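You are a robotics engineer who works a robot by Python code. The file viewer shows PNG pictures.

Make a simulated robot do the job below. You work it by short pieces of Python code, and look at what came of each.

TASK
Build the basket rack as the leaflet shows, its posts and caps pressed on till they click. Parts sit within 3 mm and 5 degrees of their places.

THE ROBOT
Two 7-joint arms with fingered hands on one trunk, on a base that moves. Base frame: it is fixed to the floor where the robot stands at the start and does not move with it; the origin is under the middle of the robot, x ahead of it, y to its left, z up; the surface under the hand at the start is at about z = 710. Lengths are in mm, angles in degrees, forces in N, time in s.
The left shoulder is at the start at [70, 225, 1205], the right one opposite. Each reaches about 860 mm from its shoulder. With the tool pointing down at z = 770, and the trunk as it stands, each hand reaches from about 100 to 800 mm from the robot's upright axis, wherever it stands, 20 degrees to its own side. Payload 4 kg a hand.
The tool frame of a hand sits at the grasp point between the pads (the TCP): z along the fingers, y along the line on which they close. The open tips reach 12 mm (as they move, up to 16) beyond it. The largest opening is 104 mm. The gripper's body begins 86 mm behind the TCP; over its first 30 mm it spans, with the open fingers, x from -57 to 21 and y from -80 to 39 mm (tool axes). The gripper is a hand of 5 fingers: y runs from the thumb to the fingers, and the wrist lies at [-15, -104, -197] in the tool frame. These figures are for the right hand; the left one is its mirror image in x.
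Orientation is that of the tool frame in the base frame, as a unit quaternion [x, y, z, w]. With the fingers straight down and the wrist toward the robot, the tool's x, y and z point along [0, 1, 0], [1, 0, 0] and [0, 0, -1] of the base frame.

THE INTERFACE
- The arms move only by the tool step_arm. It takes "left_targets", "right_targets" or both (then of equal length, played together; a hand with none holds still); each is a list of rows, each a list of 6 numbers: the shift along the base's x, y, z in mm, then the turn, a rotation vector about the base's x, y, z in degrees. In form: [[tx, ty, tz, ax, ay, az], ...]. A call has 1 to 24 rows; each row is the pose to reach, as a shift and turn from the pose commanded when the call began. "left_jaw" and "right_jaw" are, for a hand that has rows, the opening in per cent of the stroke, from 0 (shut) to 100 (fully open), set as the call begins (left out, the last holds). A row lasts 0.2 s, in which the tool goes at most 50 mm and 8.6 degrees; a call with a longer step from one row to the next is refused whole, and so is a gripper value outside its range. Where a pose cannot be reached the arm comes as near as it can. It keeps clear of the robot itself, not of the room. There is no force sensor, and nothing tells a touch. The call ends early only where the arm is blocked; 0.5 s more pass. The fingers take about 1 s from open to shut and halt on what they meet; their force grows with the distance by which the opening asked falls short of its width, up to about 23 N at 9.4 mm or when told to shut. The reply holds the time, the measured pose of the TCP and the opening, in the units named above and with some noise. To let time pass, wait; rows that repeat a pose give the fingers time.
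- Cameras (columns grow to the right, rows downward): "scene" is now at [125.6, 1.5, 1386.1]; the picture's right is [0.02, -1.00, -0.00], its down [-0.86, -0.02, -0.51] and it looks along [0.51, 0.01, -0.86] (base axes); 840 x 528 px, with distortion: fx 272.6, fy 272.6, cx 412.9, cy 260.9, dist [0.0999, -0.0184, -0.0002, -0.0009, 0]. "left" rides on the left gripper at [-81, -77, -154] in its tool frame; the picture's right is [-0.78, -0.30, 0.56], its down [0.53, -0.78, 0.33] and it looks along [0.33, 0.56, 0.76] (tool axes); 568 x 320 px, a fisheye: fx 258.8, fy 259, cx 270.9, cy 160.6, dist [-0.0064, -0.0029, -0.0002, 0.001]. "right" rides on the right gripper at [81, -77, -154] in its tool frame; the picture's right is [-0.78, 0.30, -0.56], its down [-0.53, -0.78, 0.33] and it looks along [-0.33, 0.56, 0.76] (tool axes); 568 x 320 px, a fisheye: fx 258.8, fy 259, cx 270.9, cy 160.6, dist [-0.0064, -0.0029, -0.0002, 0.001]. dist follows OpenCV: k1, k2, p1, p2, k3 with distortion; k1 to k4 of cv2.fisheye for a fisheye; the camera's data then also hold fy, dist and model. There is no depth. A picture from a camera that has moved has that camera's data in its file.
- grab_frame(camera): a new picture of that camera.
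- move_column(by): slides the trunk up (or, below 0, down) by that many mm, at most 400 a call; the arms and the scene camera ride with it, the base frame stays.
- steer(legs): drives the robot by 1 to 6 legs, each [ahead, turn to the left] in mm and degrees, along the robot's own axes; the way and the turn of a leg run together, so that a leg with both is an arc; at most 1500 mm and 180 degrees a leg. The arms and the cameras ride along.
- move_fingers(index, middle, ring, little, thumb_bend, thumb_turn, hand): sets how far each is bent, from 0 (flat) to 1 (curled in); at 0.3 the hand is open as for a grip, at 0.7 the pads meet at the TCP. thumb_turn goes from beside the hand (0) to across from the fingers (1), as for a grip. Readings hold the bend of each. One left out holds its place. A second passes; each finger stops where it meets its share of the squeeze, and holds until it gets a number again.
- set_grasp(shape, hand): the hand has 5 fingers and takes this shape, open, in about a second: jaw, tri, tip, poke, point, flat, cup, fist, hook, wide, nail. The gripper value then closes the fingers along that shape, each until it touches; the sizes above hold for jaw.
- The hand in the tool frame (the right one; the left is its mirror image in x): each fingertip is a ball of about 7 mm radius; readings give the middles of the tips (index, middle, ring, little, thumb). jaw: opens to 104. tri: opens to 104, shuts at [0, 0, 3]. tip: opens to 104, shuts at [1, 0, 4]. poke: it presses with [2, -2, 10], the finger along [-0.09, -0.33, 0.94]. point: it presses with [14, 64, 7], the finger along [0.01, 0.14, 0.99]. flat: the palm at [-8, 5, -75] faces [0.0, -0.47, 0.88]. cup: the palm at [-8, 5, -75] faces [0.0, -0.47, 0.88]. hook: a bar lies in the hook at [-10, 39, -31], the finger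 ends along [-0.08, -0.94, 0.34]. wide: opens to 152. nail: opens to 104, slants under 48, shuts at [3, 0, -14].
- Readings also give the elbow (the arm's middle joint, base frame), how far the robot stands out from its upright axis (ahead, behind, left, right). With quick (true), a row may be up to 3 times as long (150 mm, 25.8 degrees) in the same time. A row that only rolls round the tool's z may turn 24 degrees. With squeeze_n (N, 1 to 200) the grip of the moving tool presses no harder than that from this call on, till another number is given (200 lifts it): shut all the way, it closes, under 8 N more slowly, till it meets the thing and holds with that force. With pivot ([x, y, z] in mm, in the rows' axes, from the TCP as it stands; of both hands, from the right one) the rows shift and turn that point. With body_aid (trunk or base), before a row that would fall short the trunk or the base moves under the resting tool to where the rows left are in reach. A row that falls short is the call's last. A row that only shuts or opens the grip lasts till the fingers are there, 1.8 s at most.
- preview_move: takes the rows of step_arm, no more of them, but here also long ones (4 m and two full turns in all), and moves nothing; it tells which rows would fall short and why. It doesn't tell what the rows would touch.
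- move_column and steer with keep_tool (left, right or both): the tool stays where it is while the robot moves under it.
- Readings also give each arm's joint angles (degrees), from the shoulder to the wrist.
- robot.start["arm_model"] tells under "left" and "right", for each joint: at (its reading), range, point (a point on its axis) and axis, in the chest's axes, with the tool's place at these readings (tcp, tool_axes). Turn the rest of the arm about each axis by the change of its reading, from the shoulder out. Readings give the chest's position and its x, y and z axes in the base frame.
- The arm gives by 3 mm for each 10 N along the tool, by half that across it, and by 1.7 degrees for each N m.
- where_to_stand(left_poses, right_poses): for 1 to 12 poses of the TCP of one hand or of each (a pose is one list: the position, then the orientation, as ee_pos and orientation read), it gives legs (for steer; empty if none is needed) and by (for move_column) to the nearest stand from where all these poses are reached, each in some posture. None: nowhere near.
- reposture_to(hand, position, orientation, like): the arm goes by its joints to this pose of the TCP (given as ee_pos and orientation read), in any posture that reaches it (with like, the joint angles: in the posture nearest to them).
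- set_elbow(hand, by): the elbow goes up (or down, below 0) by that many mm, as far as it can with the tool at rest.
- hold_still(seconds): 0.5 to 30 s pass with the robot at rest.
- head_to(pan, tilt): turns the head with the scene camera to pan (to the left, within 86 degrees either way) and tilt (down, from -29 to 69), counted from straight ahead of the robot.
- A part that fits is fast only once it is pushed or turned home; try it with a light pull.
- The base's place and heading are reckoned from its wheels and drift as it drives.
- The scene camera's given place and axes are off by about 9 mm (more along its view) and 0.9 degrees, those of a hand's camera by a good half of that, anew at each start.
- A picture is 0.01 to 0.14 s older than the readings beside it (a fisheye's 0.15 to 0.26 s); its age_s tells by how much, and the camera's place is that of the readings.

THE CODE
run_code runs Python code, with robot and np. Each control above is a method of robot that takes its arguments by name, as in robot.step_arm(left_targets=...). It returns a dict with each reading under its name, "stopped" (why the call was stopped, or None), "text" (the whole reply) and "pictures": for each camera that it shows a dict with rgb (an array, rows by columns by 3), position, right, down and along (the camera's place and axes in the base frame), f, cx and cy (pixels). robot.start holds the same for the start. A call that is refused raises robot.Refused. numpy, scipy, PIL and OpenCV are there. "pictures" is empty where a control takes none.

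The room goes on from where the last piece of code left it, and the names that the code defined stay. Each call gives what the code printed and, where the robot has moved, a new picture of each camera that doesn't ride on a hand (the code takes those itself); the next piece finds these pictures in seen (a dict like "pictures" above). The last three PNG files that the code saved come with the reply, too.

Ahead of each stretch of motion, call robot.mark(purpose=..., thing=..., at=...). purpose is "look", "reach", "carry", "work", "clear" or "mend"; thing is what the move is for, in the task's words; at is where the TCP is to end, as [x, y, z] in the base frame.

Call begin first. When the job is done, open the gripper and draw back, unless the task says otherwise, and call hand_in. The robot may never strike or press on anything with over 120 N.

Request:
begin()

```text
The code runs in /workdir/runs/start0.
time_s: 0.0
left_ee_pos: [492.7, 162.3, 938.4]
left_orientation: [0.707, 0.708, 0.0, 0.0]
left_gripper_width: 103.8
left_shape: jaw
left_bend: [0.3, 0.3, 0.3, 0.3, 0.3, 0.97]
left_fingertips: [[-6.1, 57.6, 3.5], [11.0, 59.4, 3.7], [28.5, 60.2, 0.6], [43.3, 56.9, -18.7], [-0.1, -59.3, 2.4]]
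left_joint angles: [21.0, 10.6, -16.3, 125.3, 5.5, -106.9, 20.3]
left_elbow: [203.4, 281.8, 908.4]
right_ee_pos: [499.9, -328.1, 955.8]
right_orientation: [0.708, 0.706, 0.0, 0.0]
right_gripper_width: 103.1
right_shape: jaw
right_bend: [0.3, 0.3, 0.3, 0.3, 0.3, 0.97]
right_fingertips: [[5.7, 57.9, 3.3], [-11.5, 58.9, 3.9], [-28.3, 59.3, -0.1], [-43.5, 57.5, -19.0], [0.1, -58.7, 1.6]]
right_joint angles: [17.7, 46.1, -5.0, 121.0, 40.5, -90.2, 25.0]
right_elbow: [160.2, -463.2, 990.7]
trunk travel left (down, up): [-700.0, 240.0]
robot x, y, heading: [2.3, 1.6, 0.2]
stands out: [577.0, 270.0, 343.0, 541.0]
chest position: [-0.7, 0.4, 1204.8]
chest axes: [[1.0, 0.0, -0.0001], [0.0, 1.0, 0.0001], [0.0001, -0.0001, 1.0]]
head pan, tilt: [1.2, 59.5]
at 0 s; pictures: scene
```

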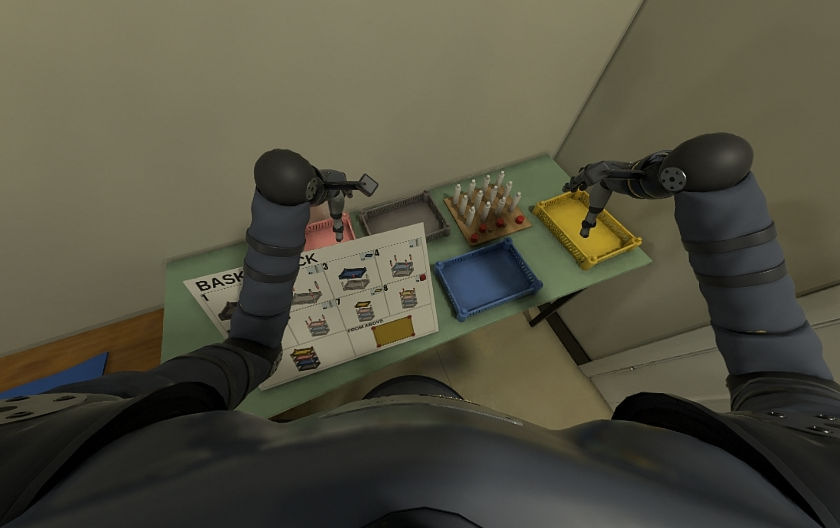

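```python
import cv2, json
from PIL import Image
def save(name, rgb, s=1):
    im = Image.fromarray(rgb)
    if s!=1: im = im.resize((int(im.width*s), int(im.height*s)), Image.LANCZOS)
    im.save(name)
for k,v in robot.start.items():
    if k not in ('pictures','text'): print(k, v)
P={}
for c in ['scene','left','right']:
    r=robot.grab_frame(camera=c)
    p=r['pictures'][c]; P[c]=p
    print(c,{k:v for k,v in p.items() if k!='rgb'})
save('l.png',P['left']['rgb'],2); save('r.png',P['right']['rgb'],2)
save('s.png',P['scene']['rgb'][130:430,150:680],3)
```

```text
stopped None
time_s 0.0
left_ee_pos [492.7, 162.3, 938.4]
left_orientation [0.707, 0.708, 0.0, 0.0]
left_gripper_width 103.8
left_shape jaw
left_bend [0.3, 0.3, 0.3, 0.3, 0.3, 0.97]
left_fingertips [[-6.1, 57.6, 3.5], [11.0, 59.4, 3.7], [28.5, 60.2, 0.6], [43.3, 56.9, -18.7], [-0.1, -59.3, 2.4]]
left_joint angles [21.0, 10.6, -16.3, 125.3, 5.5, -106.9, 20.3]
left_elbow [203.4, 281.8, 908.4]
right_ee_pos [499.9, -328.1, 955.8]
right_orientation [0.708, 0.706, 0.0, 0.0]
right_gripper_width 103.1
right_shape jaw
right_bend [0.3, 0.3, 0.3, 0.3, 0.3, 0.97]
right_fingertips [[5.7, 57.9, 3.3], [-11.5, 58.9, 3.9], [-28.3, 59.3, -0.1], [-43.5, 57.5, -19.0], [0.1, -58.7, 1.6]]
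right_joint angles [17.7, 46.1, -5.0, 121.0, 40.5, -90.2, 25.0]
right_elbow [160.2, -463.2, 990.7]
trunk travel left (down, up) [-700.0, 240.0]
robot x, y, heading [2.3, 1.6, 0.2]
stands out [577.0, 270.0, 343.0, 541.0]
chest position [-0.7, 0.4, 1204.8]
chest axes [[1.0, 0.0, -0.0001], [0.0, 1.0, 0.0001], [0.0001, -0.0001, 1.0]]
head pan, tilt [1.2, 59.5]
arm_model {'left': {'at': [21.02, 10.56, -16.34, 125.35, 5.49, -106.91, 20.29], 'range': [[-66.0, 170.0], [-23.0, 147.0], [-147.0, 147.0], [2.0, 144.0], [-164.0, 164.0], [-115.0, 115.0], [-172.0, 172.0]], 'point': [[69.8, 155.1, 0.1], [69.8, 225.1, 0.1], [104.7, 243.2, -90.8], [204.5, 280.0, -296.8], [274.6, 246.9, -231.7], [388.7, 177.0, -68.9], [421.8, 177.0, -112.8]], 'axis': [[0.0, -1.0, 0.0001], [0.9334, 0.0, 0.3588], [-0.3528, -0.1832, 0.9176], [-0.1995, -0.9434, -0.2651], [-0.5416, 0.3316, -0.7725], [-0.2768, -0.938, -0.2086], [-0.602, 0.0, 0.7985]], 'slides': [False, False, False, False, False, False, False], 'tcp': [493.2, 162.0, -266.1], 'tool_axes': [[-0.0001, 1.0, -0.0001], [1.0, 0.0001, 0.0002], [0.0002, -0.0001, -1.0]]}, 'right': {'at': [17.69, 46.13, -5.0, 121.01, 40.45, -90.23, 25.03], 'range': [[-66.0, 170.0], [-23.0, 147.0], [-147.0, 147.0], [2.0, 144.0], [-164.0, 164.0], [-115.0, 115.0], [-172.0, 172.0]], 'point': [[69.8, -154.9, 0.1], [69.8, -224.9, 0.1], [90.7, -296.3, -65.3], [158.7, -461.6, -212.9], [243.8, -431.3, -167.3], [395.9, -342.1, -51.7], [429.0, -342.1, -95.7]], 'axis': [[0.0, -1.0, 0.0001], [-0.9527, 0.0, -0.3039], [0.2107, -0.7209, -0.6602], [-0.1353, -0.6904, 0.7107], [0.7212, 0.4232, 0.5484], [0.3378, -0.906, 0.2549], [0.6019, -0.0002, -0.7986]], 'slides': [False, False, False, False, False, False, False], 'tcp': [500.3, -327.2, -249.0], 'tool_axes': [[0.0, 1.0, -0.0003], [1.0, 0.0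, 0.0], [0.0, -0.0003, -1.0]]}}
scene {'position': array([ 125.6,    1.5, 1386.1]), 'right': array([ 2.170e-02, -9.998e-01, -1.000e-04]), 'down': array([-0.8615, -0.0186, -0.5074]), 'along': array([ 0.5072,  0.0111, -0.8617]), 'f': 272.6, 'cx': 412.9, 'cy': 260.9, 'fy': 272.6, 'dist': array([ 0.0999, -0.0184, -0.0002, -0.0009,  0.    ]), 'model': 'radial', 'age_s': 0.047}
left {'position': array([ 416.9,   80.4, 1092.9]), 'right': array([-0.2964, -0.7765, -0.5561]), 'down': array([-0.7761,  0.5351, -0.3335]), 'along': array([ 0.5565,  0.3327, -0.7612]), 'f': 258.8, 'cx': 270.9, 'cy': 160.6, 'fy': 259.0, 'dist': array([-0.0064, -0.0029, -0.0002,  0.001 ]), 'model': 'fisheye', 'age_s': 0.216}
right {'position': array([ 423.9, -246.6, 1110.2]), 'right': array([ 0.2969, -0.7758,  0.5568]), 'down': array([-0.776 , -0.5357, -0.3328]), 'along': array([ 0.5565, -0.3333, -0.761 ]), 'f': 258.8, 'cx': 270.9, 'cy': 160.6, 'fy': 259.0, 'dist': array([-0.0064, -0.0029, -0.0002,  0.001 ]), 'model': 'fisheye', 'age_s': 0.242}
at 0 s; pictures: l.png, r.png, s.png
```

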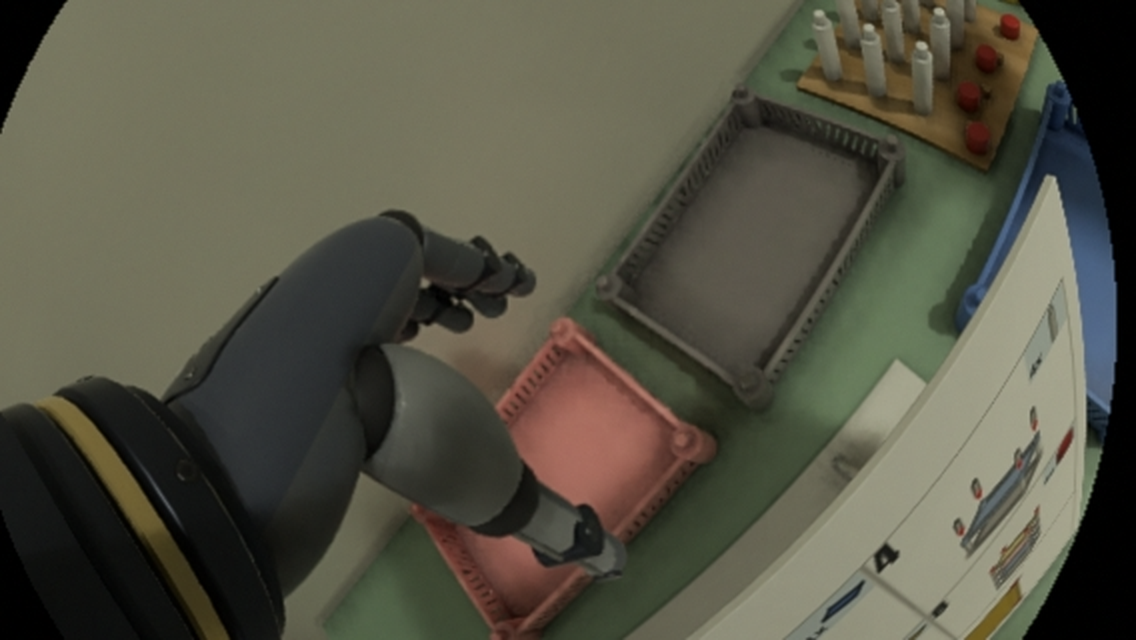

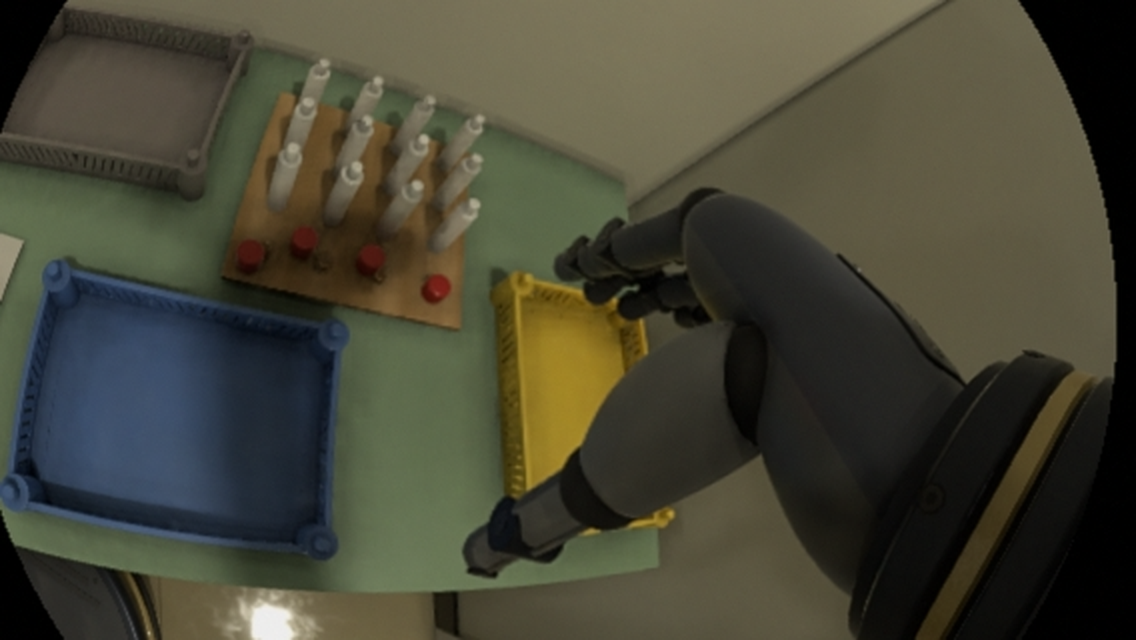

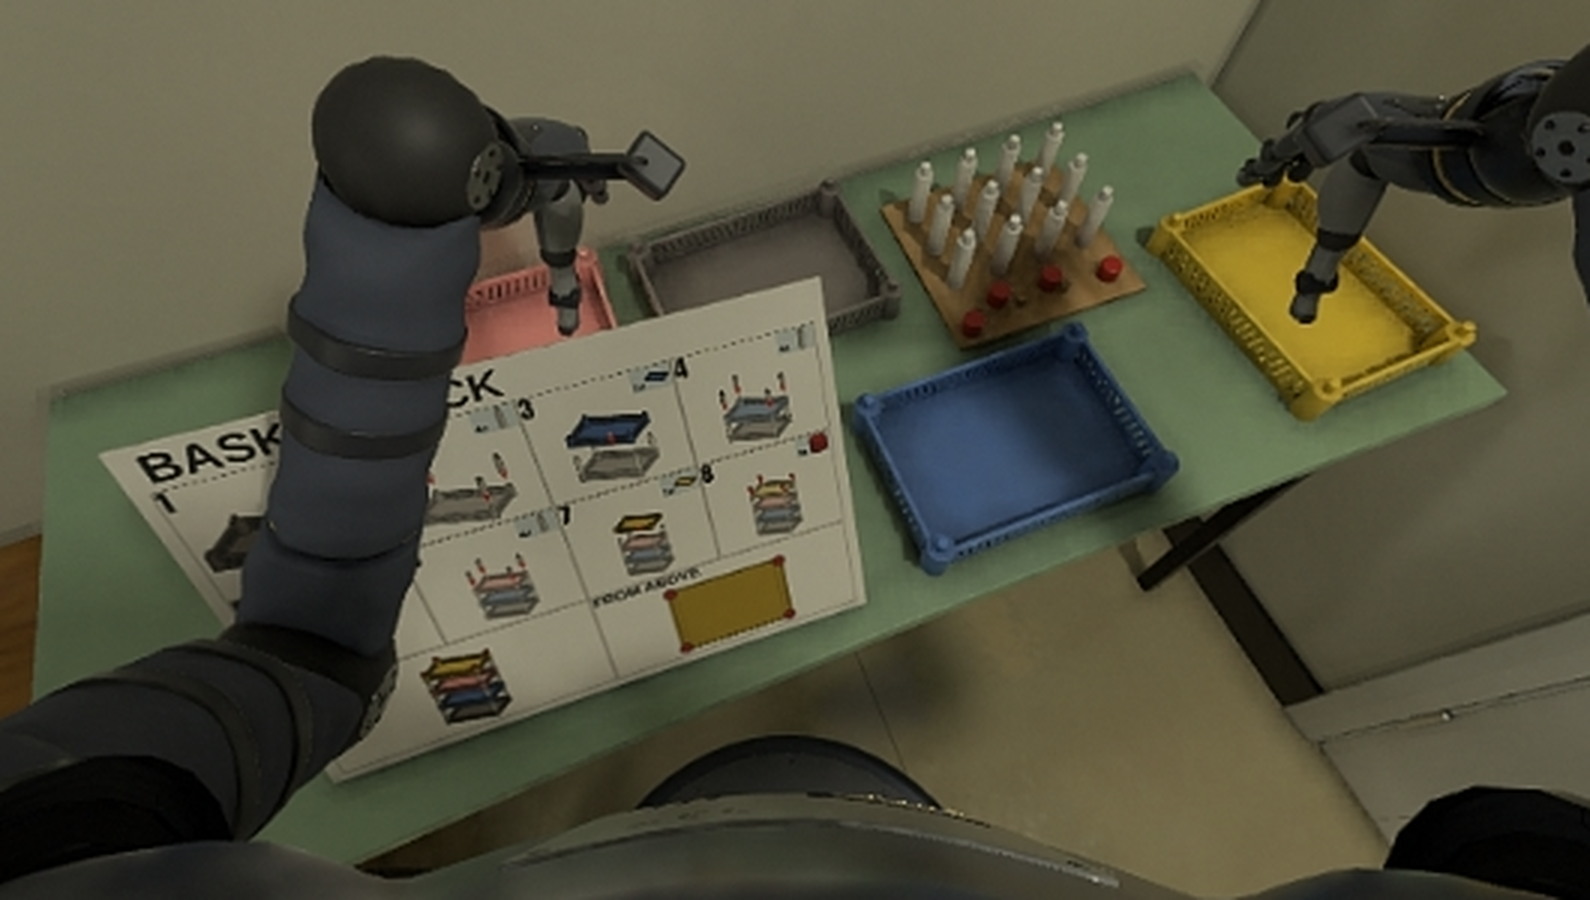

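```python
from scipy.spatial.transform import Rotation as Rot
def camR(p): return np.stack([p['right'],p['down'],p['along']],1)
def proj(p,X):
    X=np.asarray(X,float); sh=X.shape[:-1]; X=X.reshape(-1,3)
    c=(X-p['position'])@camR(p)
    d=p['dist']
    if p['model']=='fisheye':
        r=np.hypot(c[:,0],c[:,1]); th=np.arctan2(r,c[:,2])
        td=th*(1+d[0]*th**2+d[1]*th**4+d[2]*th**6+d[3]*th**8)
        x=c[:,0]/np.maximum(r,1e-9)*td; y=c[:,1]/np.maximum(r,1e-9)*td
    else:
        z=np.maximum(c[:,2],1e-3); a=c[:,0]/z; b=c[:,1]/z; r2=a*a+b*b
        k=1+d[0]*r2+d[1]*r2**2+d[4]*r2**3
        x=a*k+2*d[2]*a*b+d[3]*(r2+2*a*a); y=b*k+d[2]*(r2+2*b*b)+2*d[3]*a*b
        bad=(r2>4.5); x[bad]=-10;y[bad]=-10
    return np.stack([x*p['f']+p['cx'],y*p['fy']+p['cy']],1).reshape(*sh,2)
def ray(p,uv):
    uv=np.asarray(uv,float).reshape(-1,2); d=p['dist']
    x=(uv[:,0]-p['cx'])/p['f']; y=(uv[:,1]-p['cy'])/p['fy']
    if p['model']=='fisheye':
        td=np.hypot(x,y); th=td.copy()
        for _ in range(15): th=td/(1+d[0]*th**2+d[1]*th**4+d[2]*th**6+d[3]*th**8)
        s=np.sin(th)/np.maximum(td,1e-9); c=np.stack([x*s,y*s,np.cos(th)],1)
    else:
        a=x.copy();b=y.copy()
        for _ in range(40):
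            r2=a*a+b*b;k=1+d[0]*r2+d[1]*r2**2+d[4]*r2**3
            a=(x-2*d[2]*a*b-d[3]*(r2+2*a*a))/k; b=(y-d[2]*(r2+2*b*b)-2*d[3]*a*b)/k
        c=np.stack([a,b,np.ones_like(a)],1); c/=np.linalg.norm(c,axis=1)[:,None]
    return c@camR(p).T
def onz(p,uv,z):
    d=ray(p,uv); t=(z-p['position'][2])/d[:,2]
    return np.squeeze(p['position']+d*t[:,None])
def tri(obs):
    A=np.zeros((3,3));b=np.zeros(3)
    for p,uv in obs:
        d=ray(p,uv)[0]; M=np.eye(3)-np.outer(d,d); A+=M;b+=M@p['position']
    X=np.linalg.solve(A,b)
    res=[np.linalg.norm(np.cross(X-p['position'],ray(p,uv)[0])) for p,uv in obs]
    return X,res
def plane_view(p,O,U,V,w,h,s):
    # image col along U, row along V, s px per mm, O top-left
    gx,gy=np.meshgrid(np.arange(int(w*s))/s,np.arange(int(h*s))/s)
    X=np.asarray(O)+gx[...,None]*np.asarray(U)+gy[...,None]*np.asarray(V)
    uv=proj(p,X).astype(np.float32)
    return cv2.remap(p['rgb'],uv[...,0],uv[...,1],cv2.INTER_CUBIC)
def top(p,z,x0,x1,y0,y1,s=1.5,grid=50):
    im=plane_view(p,[x1,y1,z],[0,-1,0],[-1,0,0],y1-y0,x1-x0,s).copy()
    if grid:
        for x in range(int(np.ceil(x0/grid))*grid,x1,grid):
            r=int((x1-x)*s); cv2.line(im,(0,r),(10,r),(255,255,0),1); cv2.putText(im,str(x),(12,r+4),0,0.4,(255,255,0),1)
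            for y in range(int(np.ceil(y0/grid))*grid,y1,grid):
                cv2.circle(im,(int((y1-y)*s),r),1,(0,255,255),-1)
        for y in range(int(np.ceil(y0/grid))*grid,y1,grid):
            c=int((y1-y)*s); cv2.line(im,(c,0),(c,10),(255,255,0),1); cv2.putText(im,str(y),(c-12,22),0,0.4,(255,255,0),1)
    return im
save('t1.png',top(P['scene'],710,150,850,-650,650,1.2))
save('t2.png',top(P['right'],710,250,850,-600,200,1.8))
save('s.png',P['scene']['rgb'][215:400,175:450],5)
```

```text
at 0 s; pictures: t1.png, t2.png, s.png
```

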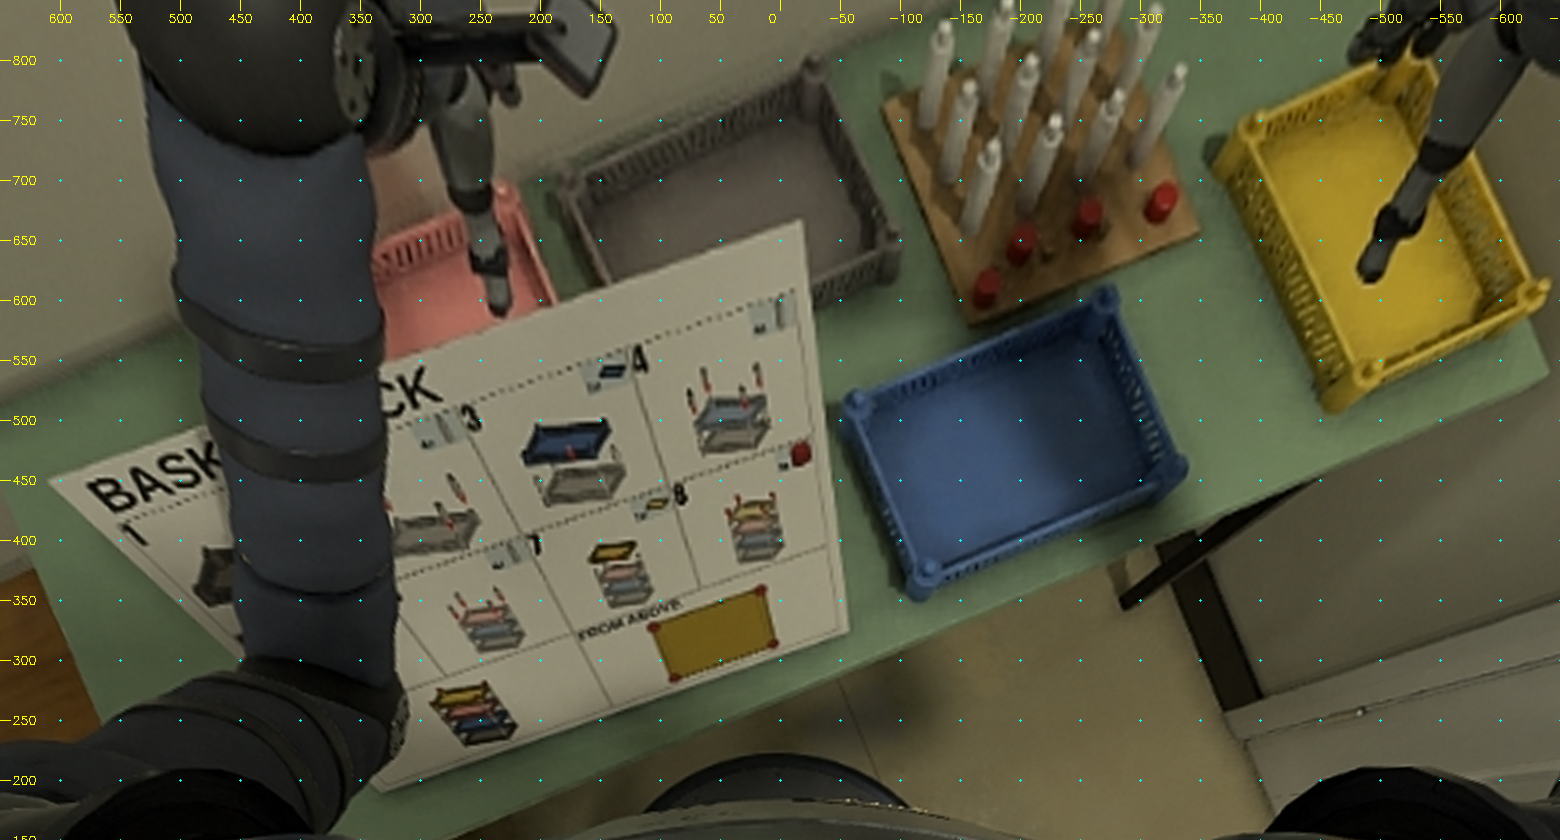

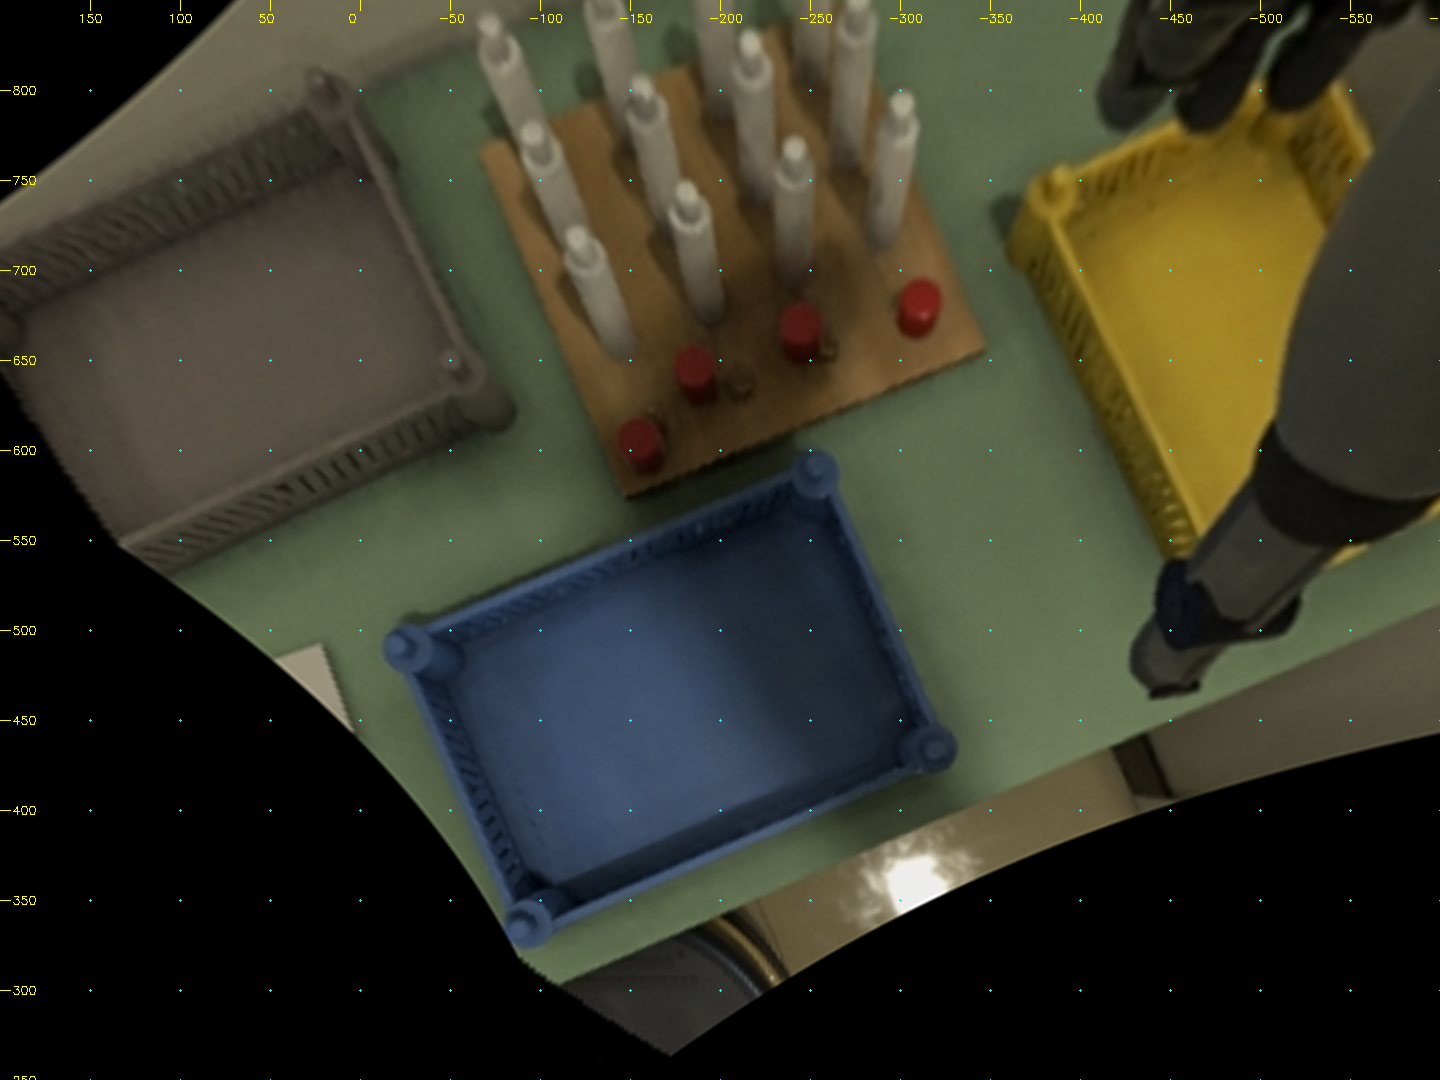

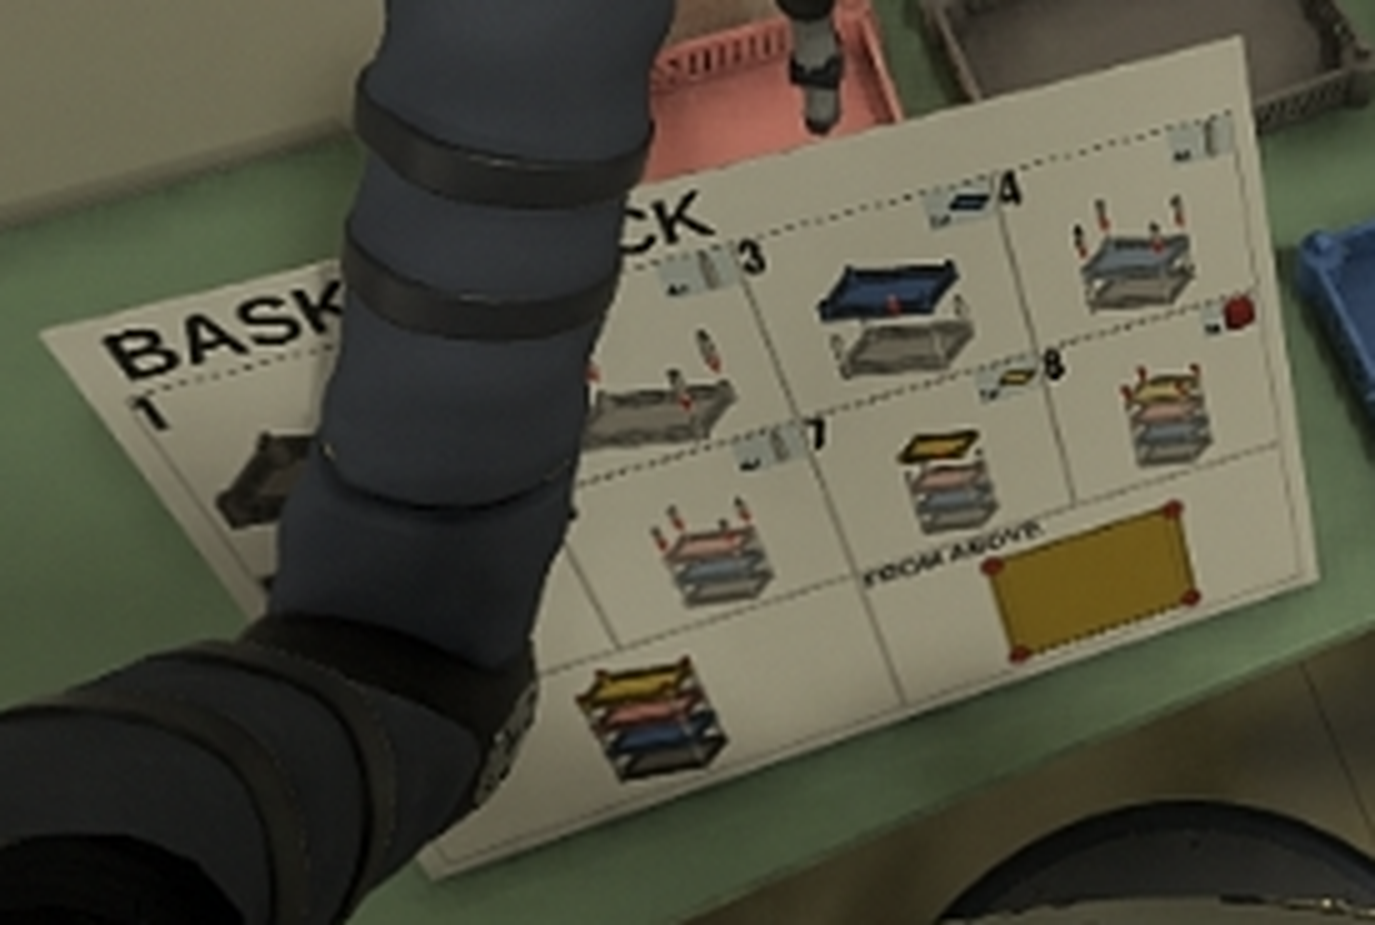

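```python
def crop(p,u0,u1,v0,v1,s=5,step=10,pts=None,gain=1.0,gamma=1.0):
    rgb=p['rgb'] if isinstance(p,dict) else p
    M=np.array([[s,0,-u0*s],[0,s,-v0*s]],float)
    im=cv2.warpAffine(rgb,M,(int((u1-u0)*s),int((v1-v0)*s)),flags=cv2.INTER_CUBIC)
    if gain!=1 or gamma!=1: im=np.clip(255*(im/255.*gain)**gamma,0,255).astype(np.uint8)
    im=im.copy()
    if step:
      for u in range(int(np.ceil(u0/step))*step,int(u1),step):
        c=int((u-u0)*s); cv2.line(im,(c,0),(c,7),(255,255,0),1)
        if u%(2*step)==0: cv2.putText(im,str(u),(c-12,19),0,0.4,(255,255,0),1)
      for v in range(int(np.ceil(v0/step))*step,int(v1),step):
        r=int((v-v0)*s); cv2.line(im,(0,r),(7,r),(255,255,0),1)
        if v%(2*step)==0: cv2.putText(im,str(v),(9,r+4),0,0.4,(255,255,0),1)
    if pts is not None:
        for q in np.asarray(pts).reshape(-1,2):
            cv2.circle(im,(int(round((q[0]-u0)*s*16)),int(round((q[1]-v0)*s*16))),24,(0,255,255),-1,cv2.LINE_AA,4)
    return im
save('a.png',crop(P['scene'],340,560,150,330,6,gain=1.3))
save('b.png',crop(P['right'],0,260,0,290,4,gain=1.3))
save('c.png',crop(P['left'],260,560,0,260,5,gain=1.3))
```

```text
at 0 s; pictures: a.png, b.png, c.png
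```

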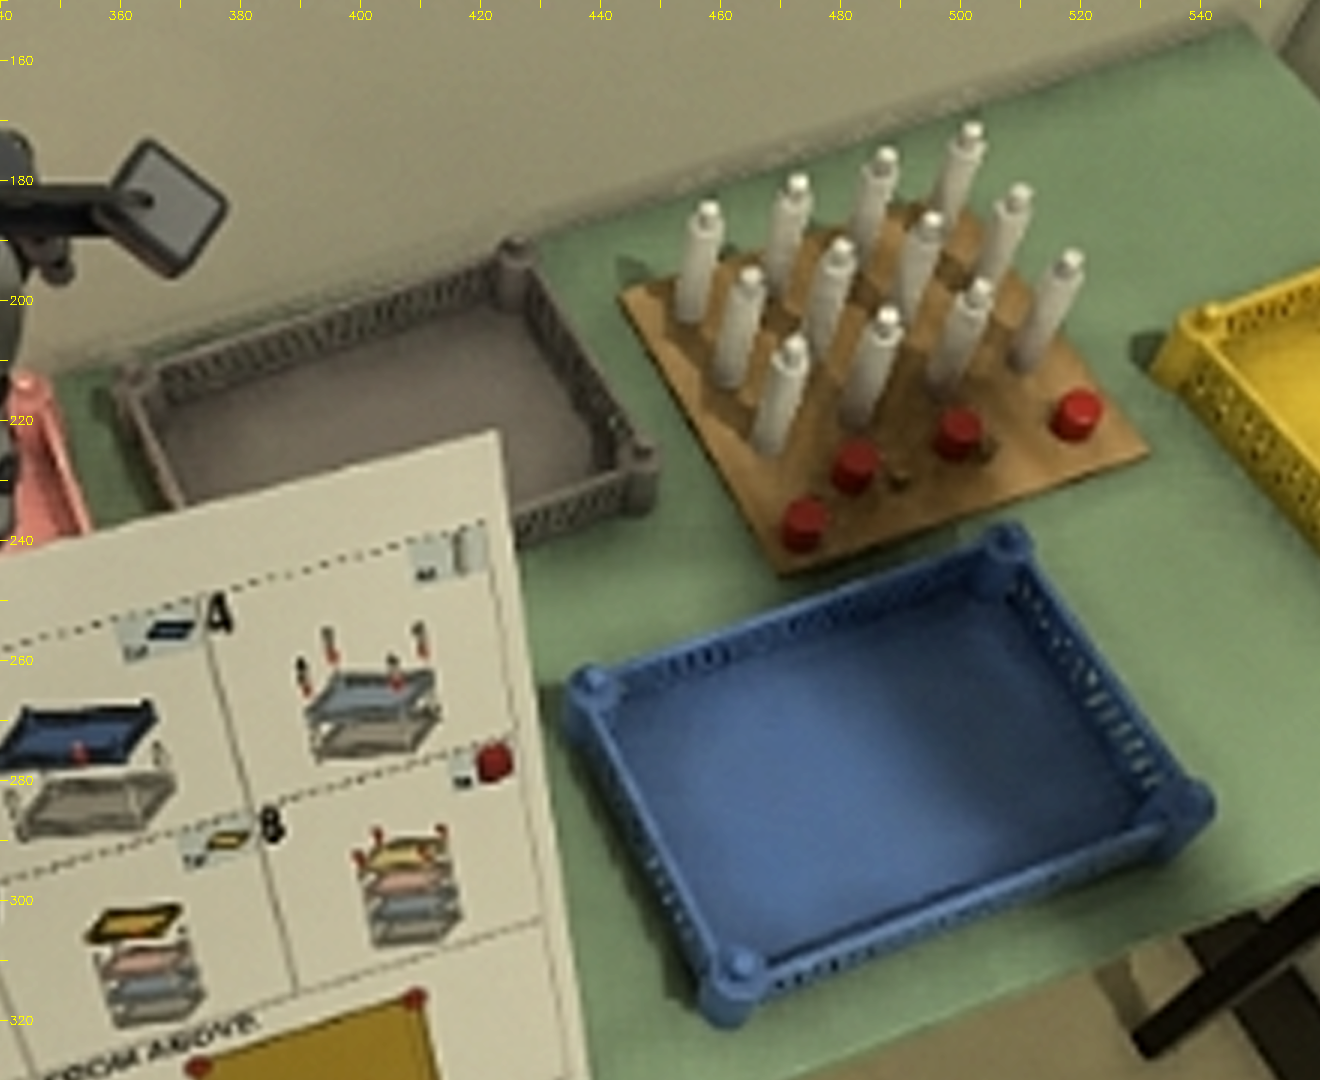

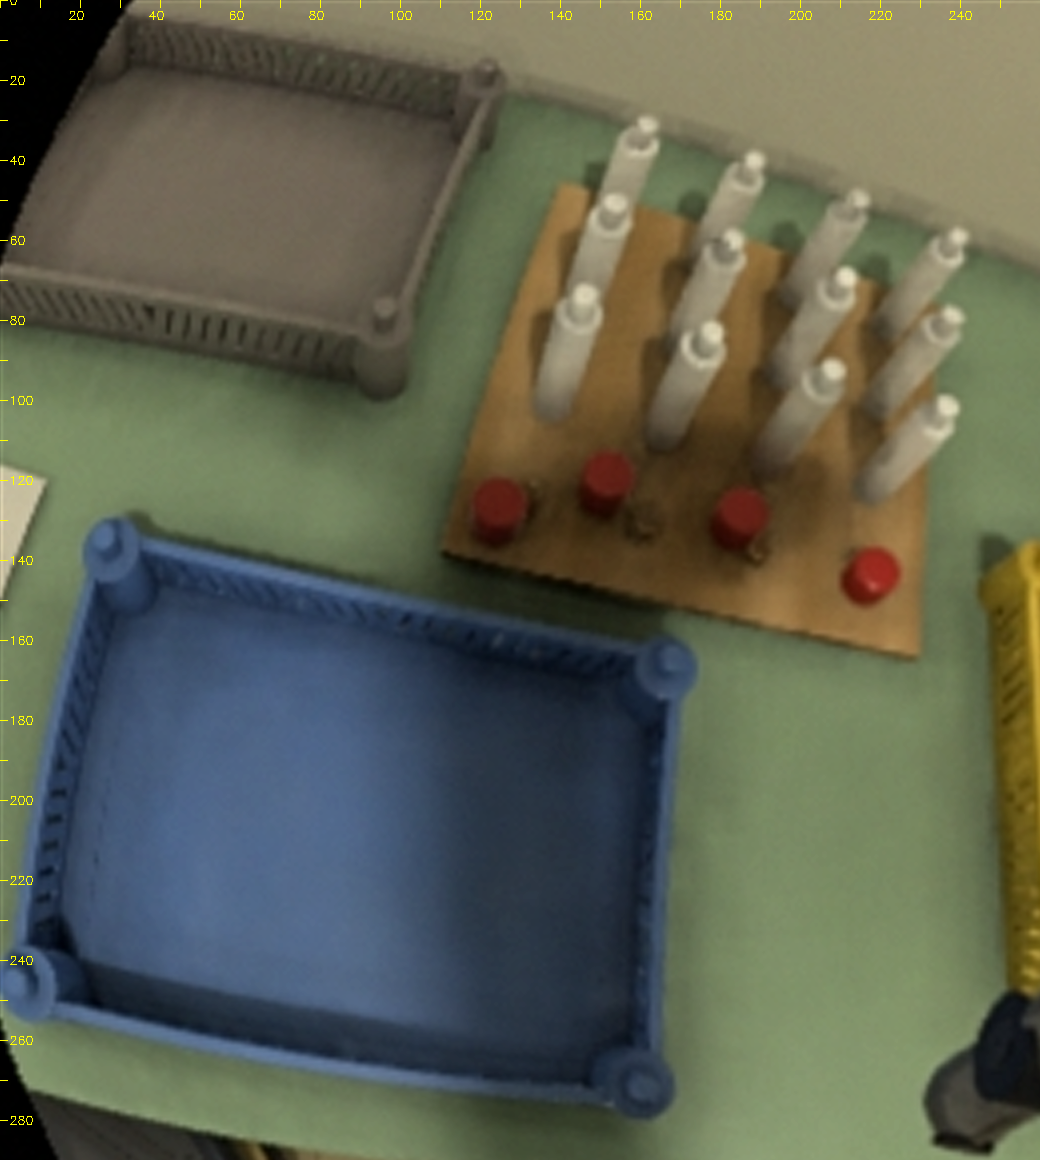

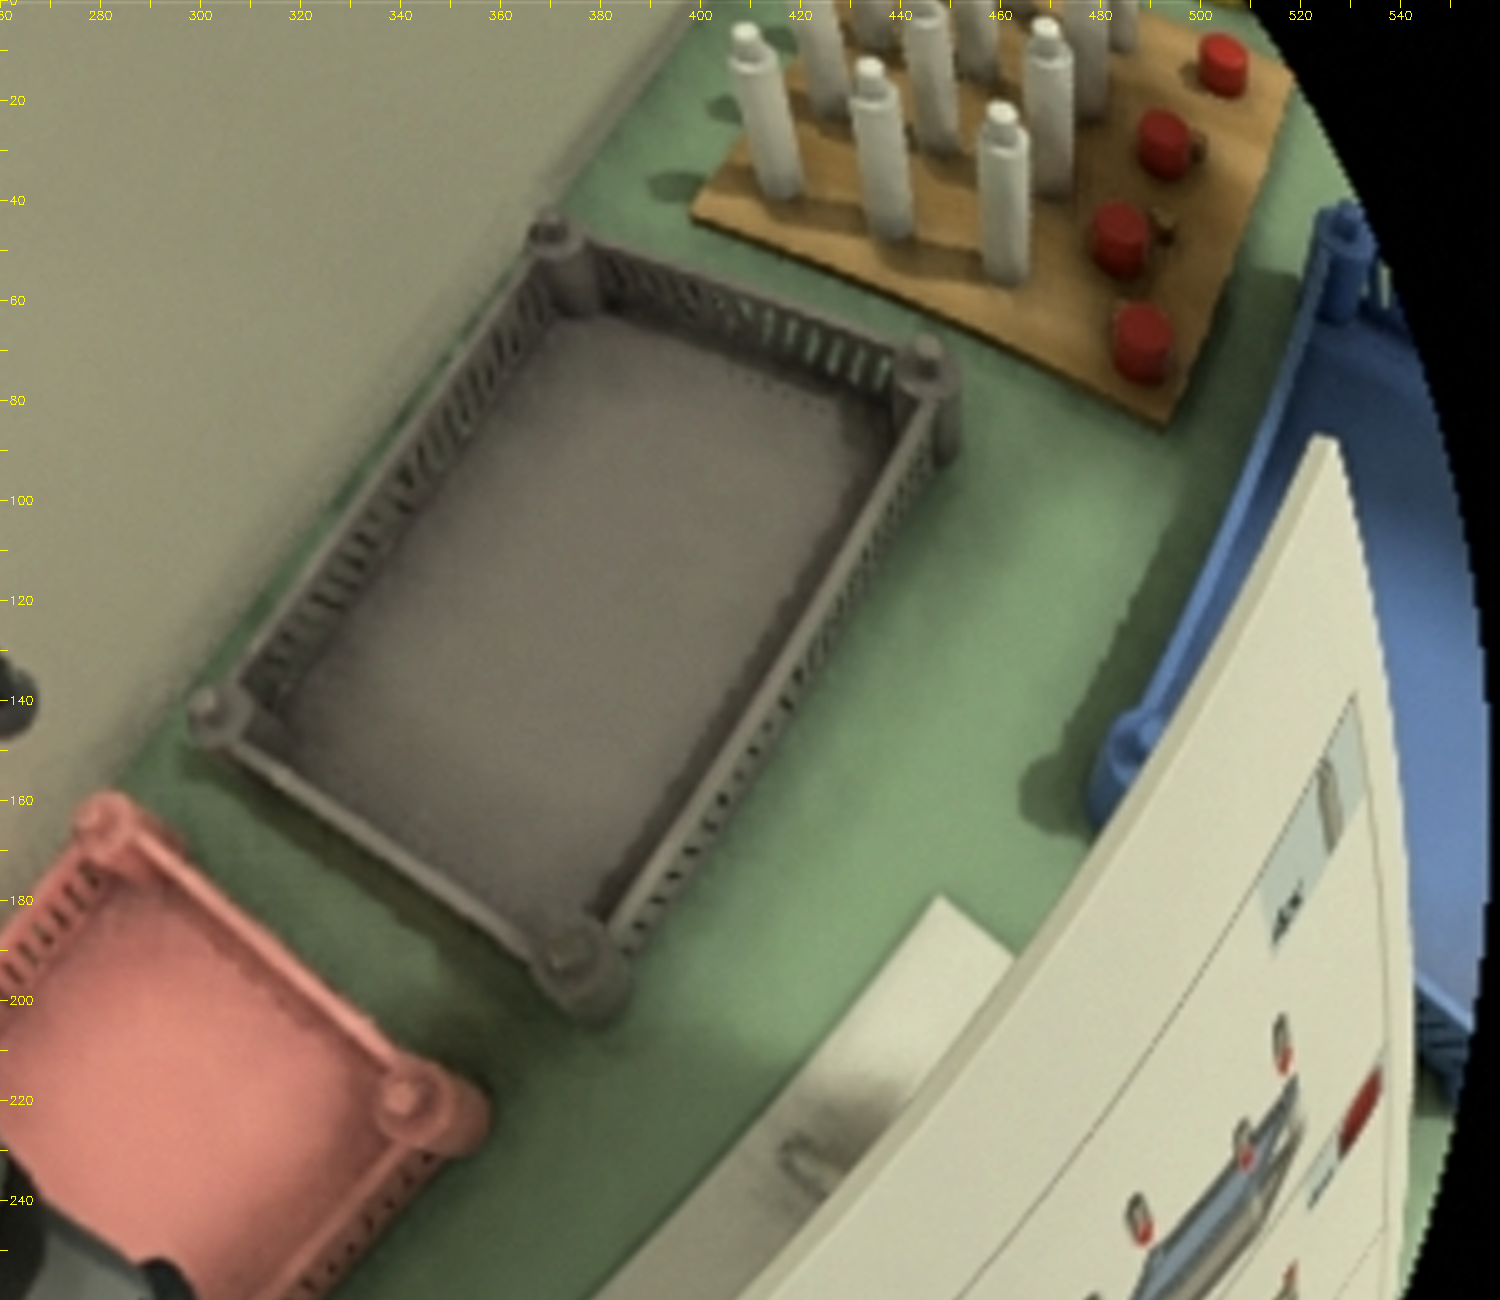

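```python
S=lambda x,y:(340+x/6,150+y/6); Rr=lambda x,y:(x/4,y/4); L=lambda x,y:(260+x/5,y/5)
O0={'scene':{},'right':{},'left':{}}
sp=[[(795,344),(888,316),(979,287),(1072,258)],[(751,275),(842,246),(931,219),(1020,192)],[(708,210),(798,183),(886,156),(972,131)]]
rp=[[(585,294),(711,331),(832,370),(947,404)],[(615,203),(733,238),(846,276),(952,315)],[(647,124),(755,160),(858,198),(958,236)]]
for i in range(3):
    for j in range(4):
        O0['scene'][f'p{i}{j}']=S(*sp[i][j]); O0['right'][f'p{i}{j}']=Rr(*rp[i][j])
for k,v in dict(gBR=(513,245),gFR=(643,452),gBL=(131,373),bBL=(592,680),bBR=(1011,536),bFR=(1196,797),bFL=(740,962),wBL=(620,297),wFL=(780,574),wFR=(1150,452),leafTR=(497,431),kBR=(22,381)).items(): O0['scene'][k]=S(*v)
for k,v in dict(gBR=(488,67),gFR=(385,305),bBL=(105,541),bBR=(670,661),bFR=(643,1087),bFL=(17,985),wBL=(561,184),wFL=(441,551),wFR=(918,656),foot=(47,481)).items(): O0['right'][k]=Rr(*v)
for k,v in dict(p20=(745,35),p10=(869,69),p00=(1002,113),p01=(1046,29),gBR=(550,221),gFR=(927,347),gBL=(203,702),gFL=(566,957),kBR=(96,822),kFR=(402,1097),wBL=(690,211),wFL=(1166,421),wFR=(1294,74),leafTR=(1336,438),foot=(940,895)).items(): O0['left'][k]=L(*v)
names=sorted(set(sum([list(o) for o in O0.values()],[])))
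X0={}
for n in names:
    ob=[(P[c],O0[c][n]) for c in O0 if n in O0[c]]
    if len(ob)>1:
        X,res=tri(ob); X0[n]=X; print(n,X.round(1),np.round(res,1))
```

```text
bBL [480.  -57.7 774.1] [0.2 0.2]
bBR [ 567.5 -251.9  762.9] [0.5 0.5]
bFL [ 350.7 -113.3  777. ] [3.2 3.2]
bFR [ 433.6 -307.3  765.5] [2.5 2.5]
foot [488.3   5.5 733.8] [0.3 0.3]
gBL [634.4 156.1 791.1] [2.2 2.2]
gBR [732.5 -25.  778.9] [2.6 5.6 3.5]
gFR [607.6 -84.2 776.2] [4.1 5.3 1.2]
kBR [612.7 198.2 806.1] [2.3 2.3]
leafTR [450.2  -9.7 979. ] [0.9 0.9]
p00 [ 640.1 -152.   809.1] [0.5 4.3 4. ]
p01 [ 658.8 -196.8  807.9] [1.  4.8 4.3]
p02 [ 684.1 -242.3  802.9] [2.2 2.2]
p03 [ 701.5 -287.3  805. ] [2.9 2.9]
p10 [ 681.8 -134.4  810.1] [0.6 4.4 3.9]
p11 [ 703.4 -179.   810.2] [2.7 2.7]
p12 [ 723.3 -223.6  808.5] [2.9 2.9]
p13 [ 741.5 -268.5  808.1] [3. 3.]
p20 [ 724.3 -117.   810.4] [1.5 5.7 4.4]
p21 [ 744.4 -161.6  811.7] [3.5 3.5]
p22 [ 761.5 -205.8  812.4] [3.1 3.1]
p23 [ 779.7 -250.   812.1] [3.6 3.6]
wBL [734.6 -81.2 740. ] [1.7 4.4 2.7]
wFL [ 562.4 -152.8  734.6] [0.9 2.  2.5]
wFR [ 639.6 -340.2  731.3] [1.5 4.5 5.3]
at 0 s; pictures: none, as the robot has not moved
```

```python
save('a.png',crop(P['scene'],0,300,230,430,4,gain=1.3))
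save('b.png',crop(P['scene'],480,700,0,340,3,gain=1.3))
save('c.png',crop(P['right'],200,500,0,320,3,gain=1.3))
```

```text
at 0 s; pictures: a.png, b.png, c.png
```

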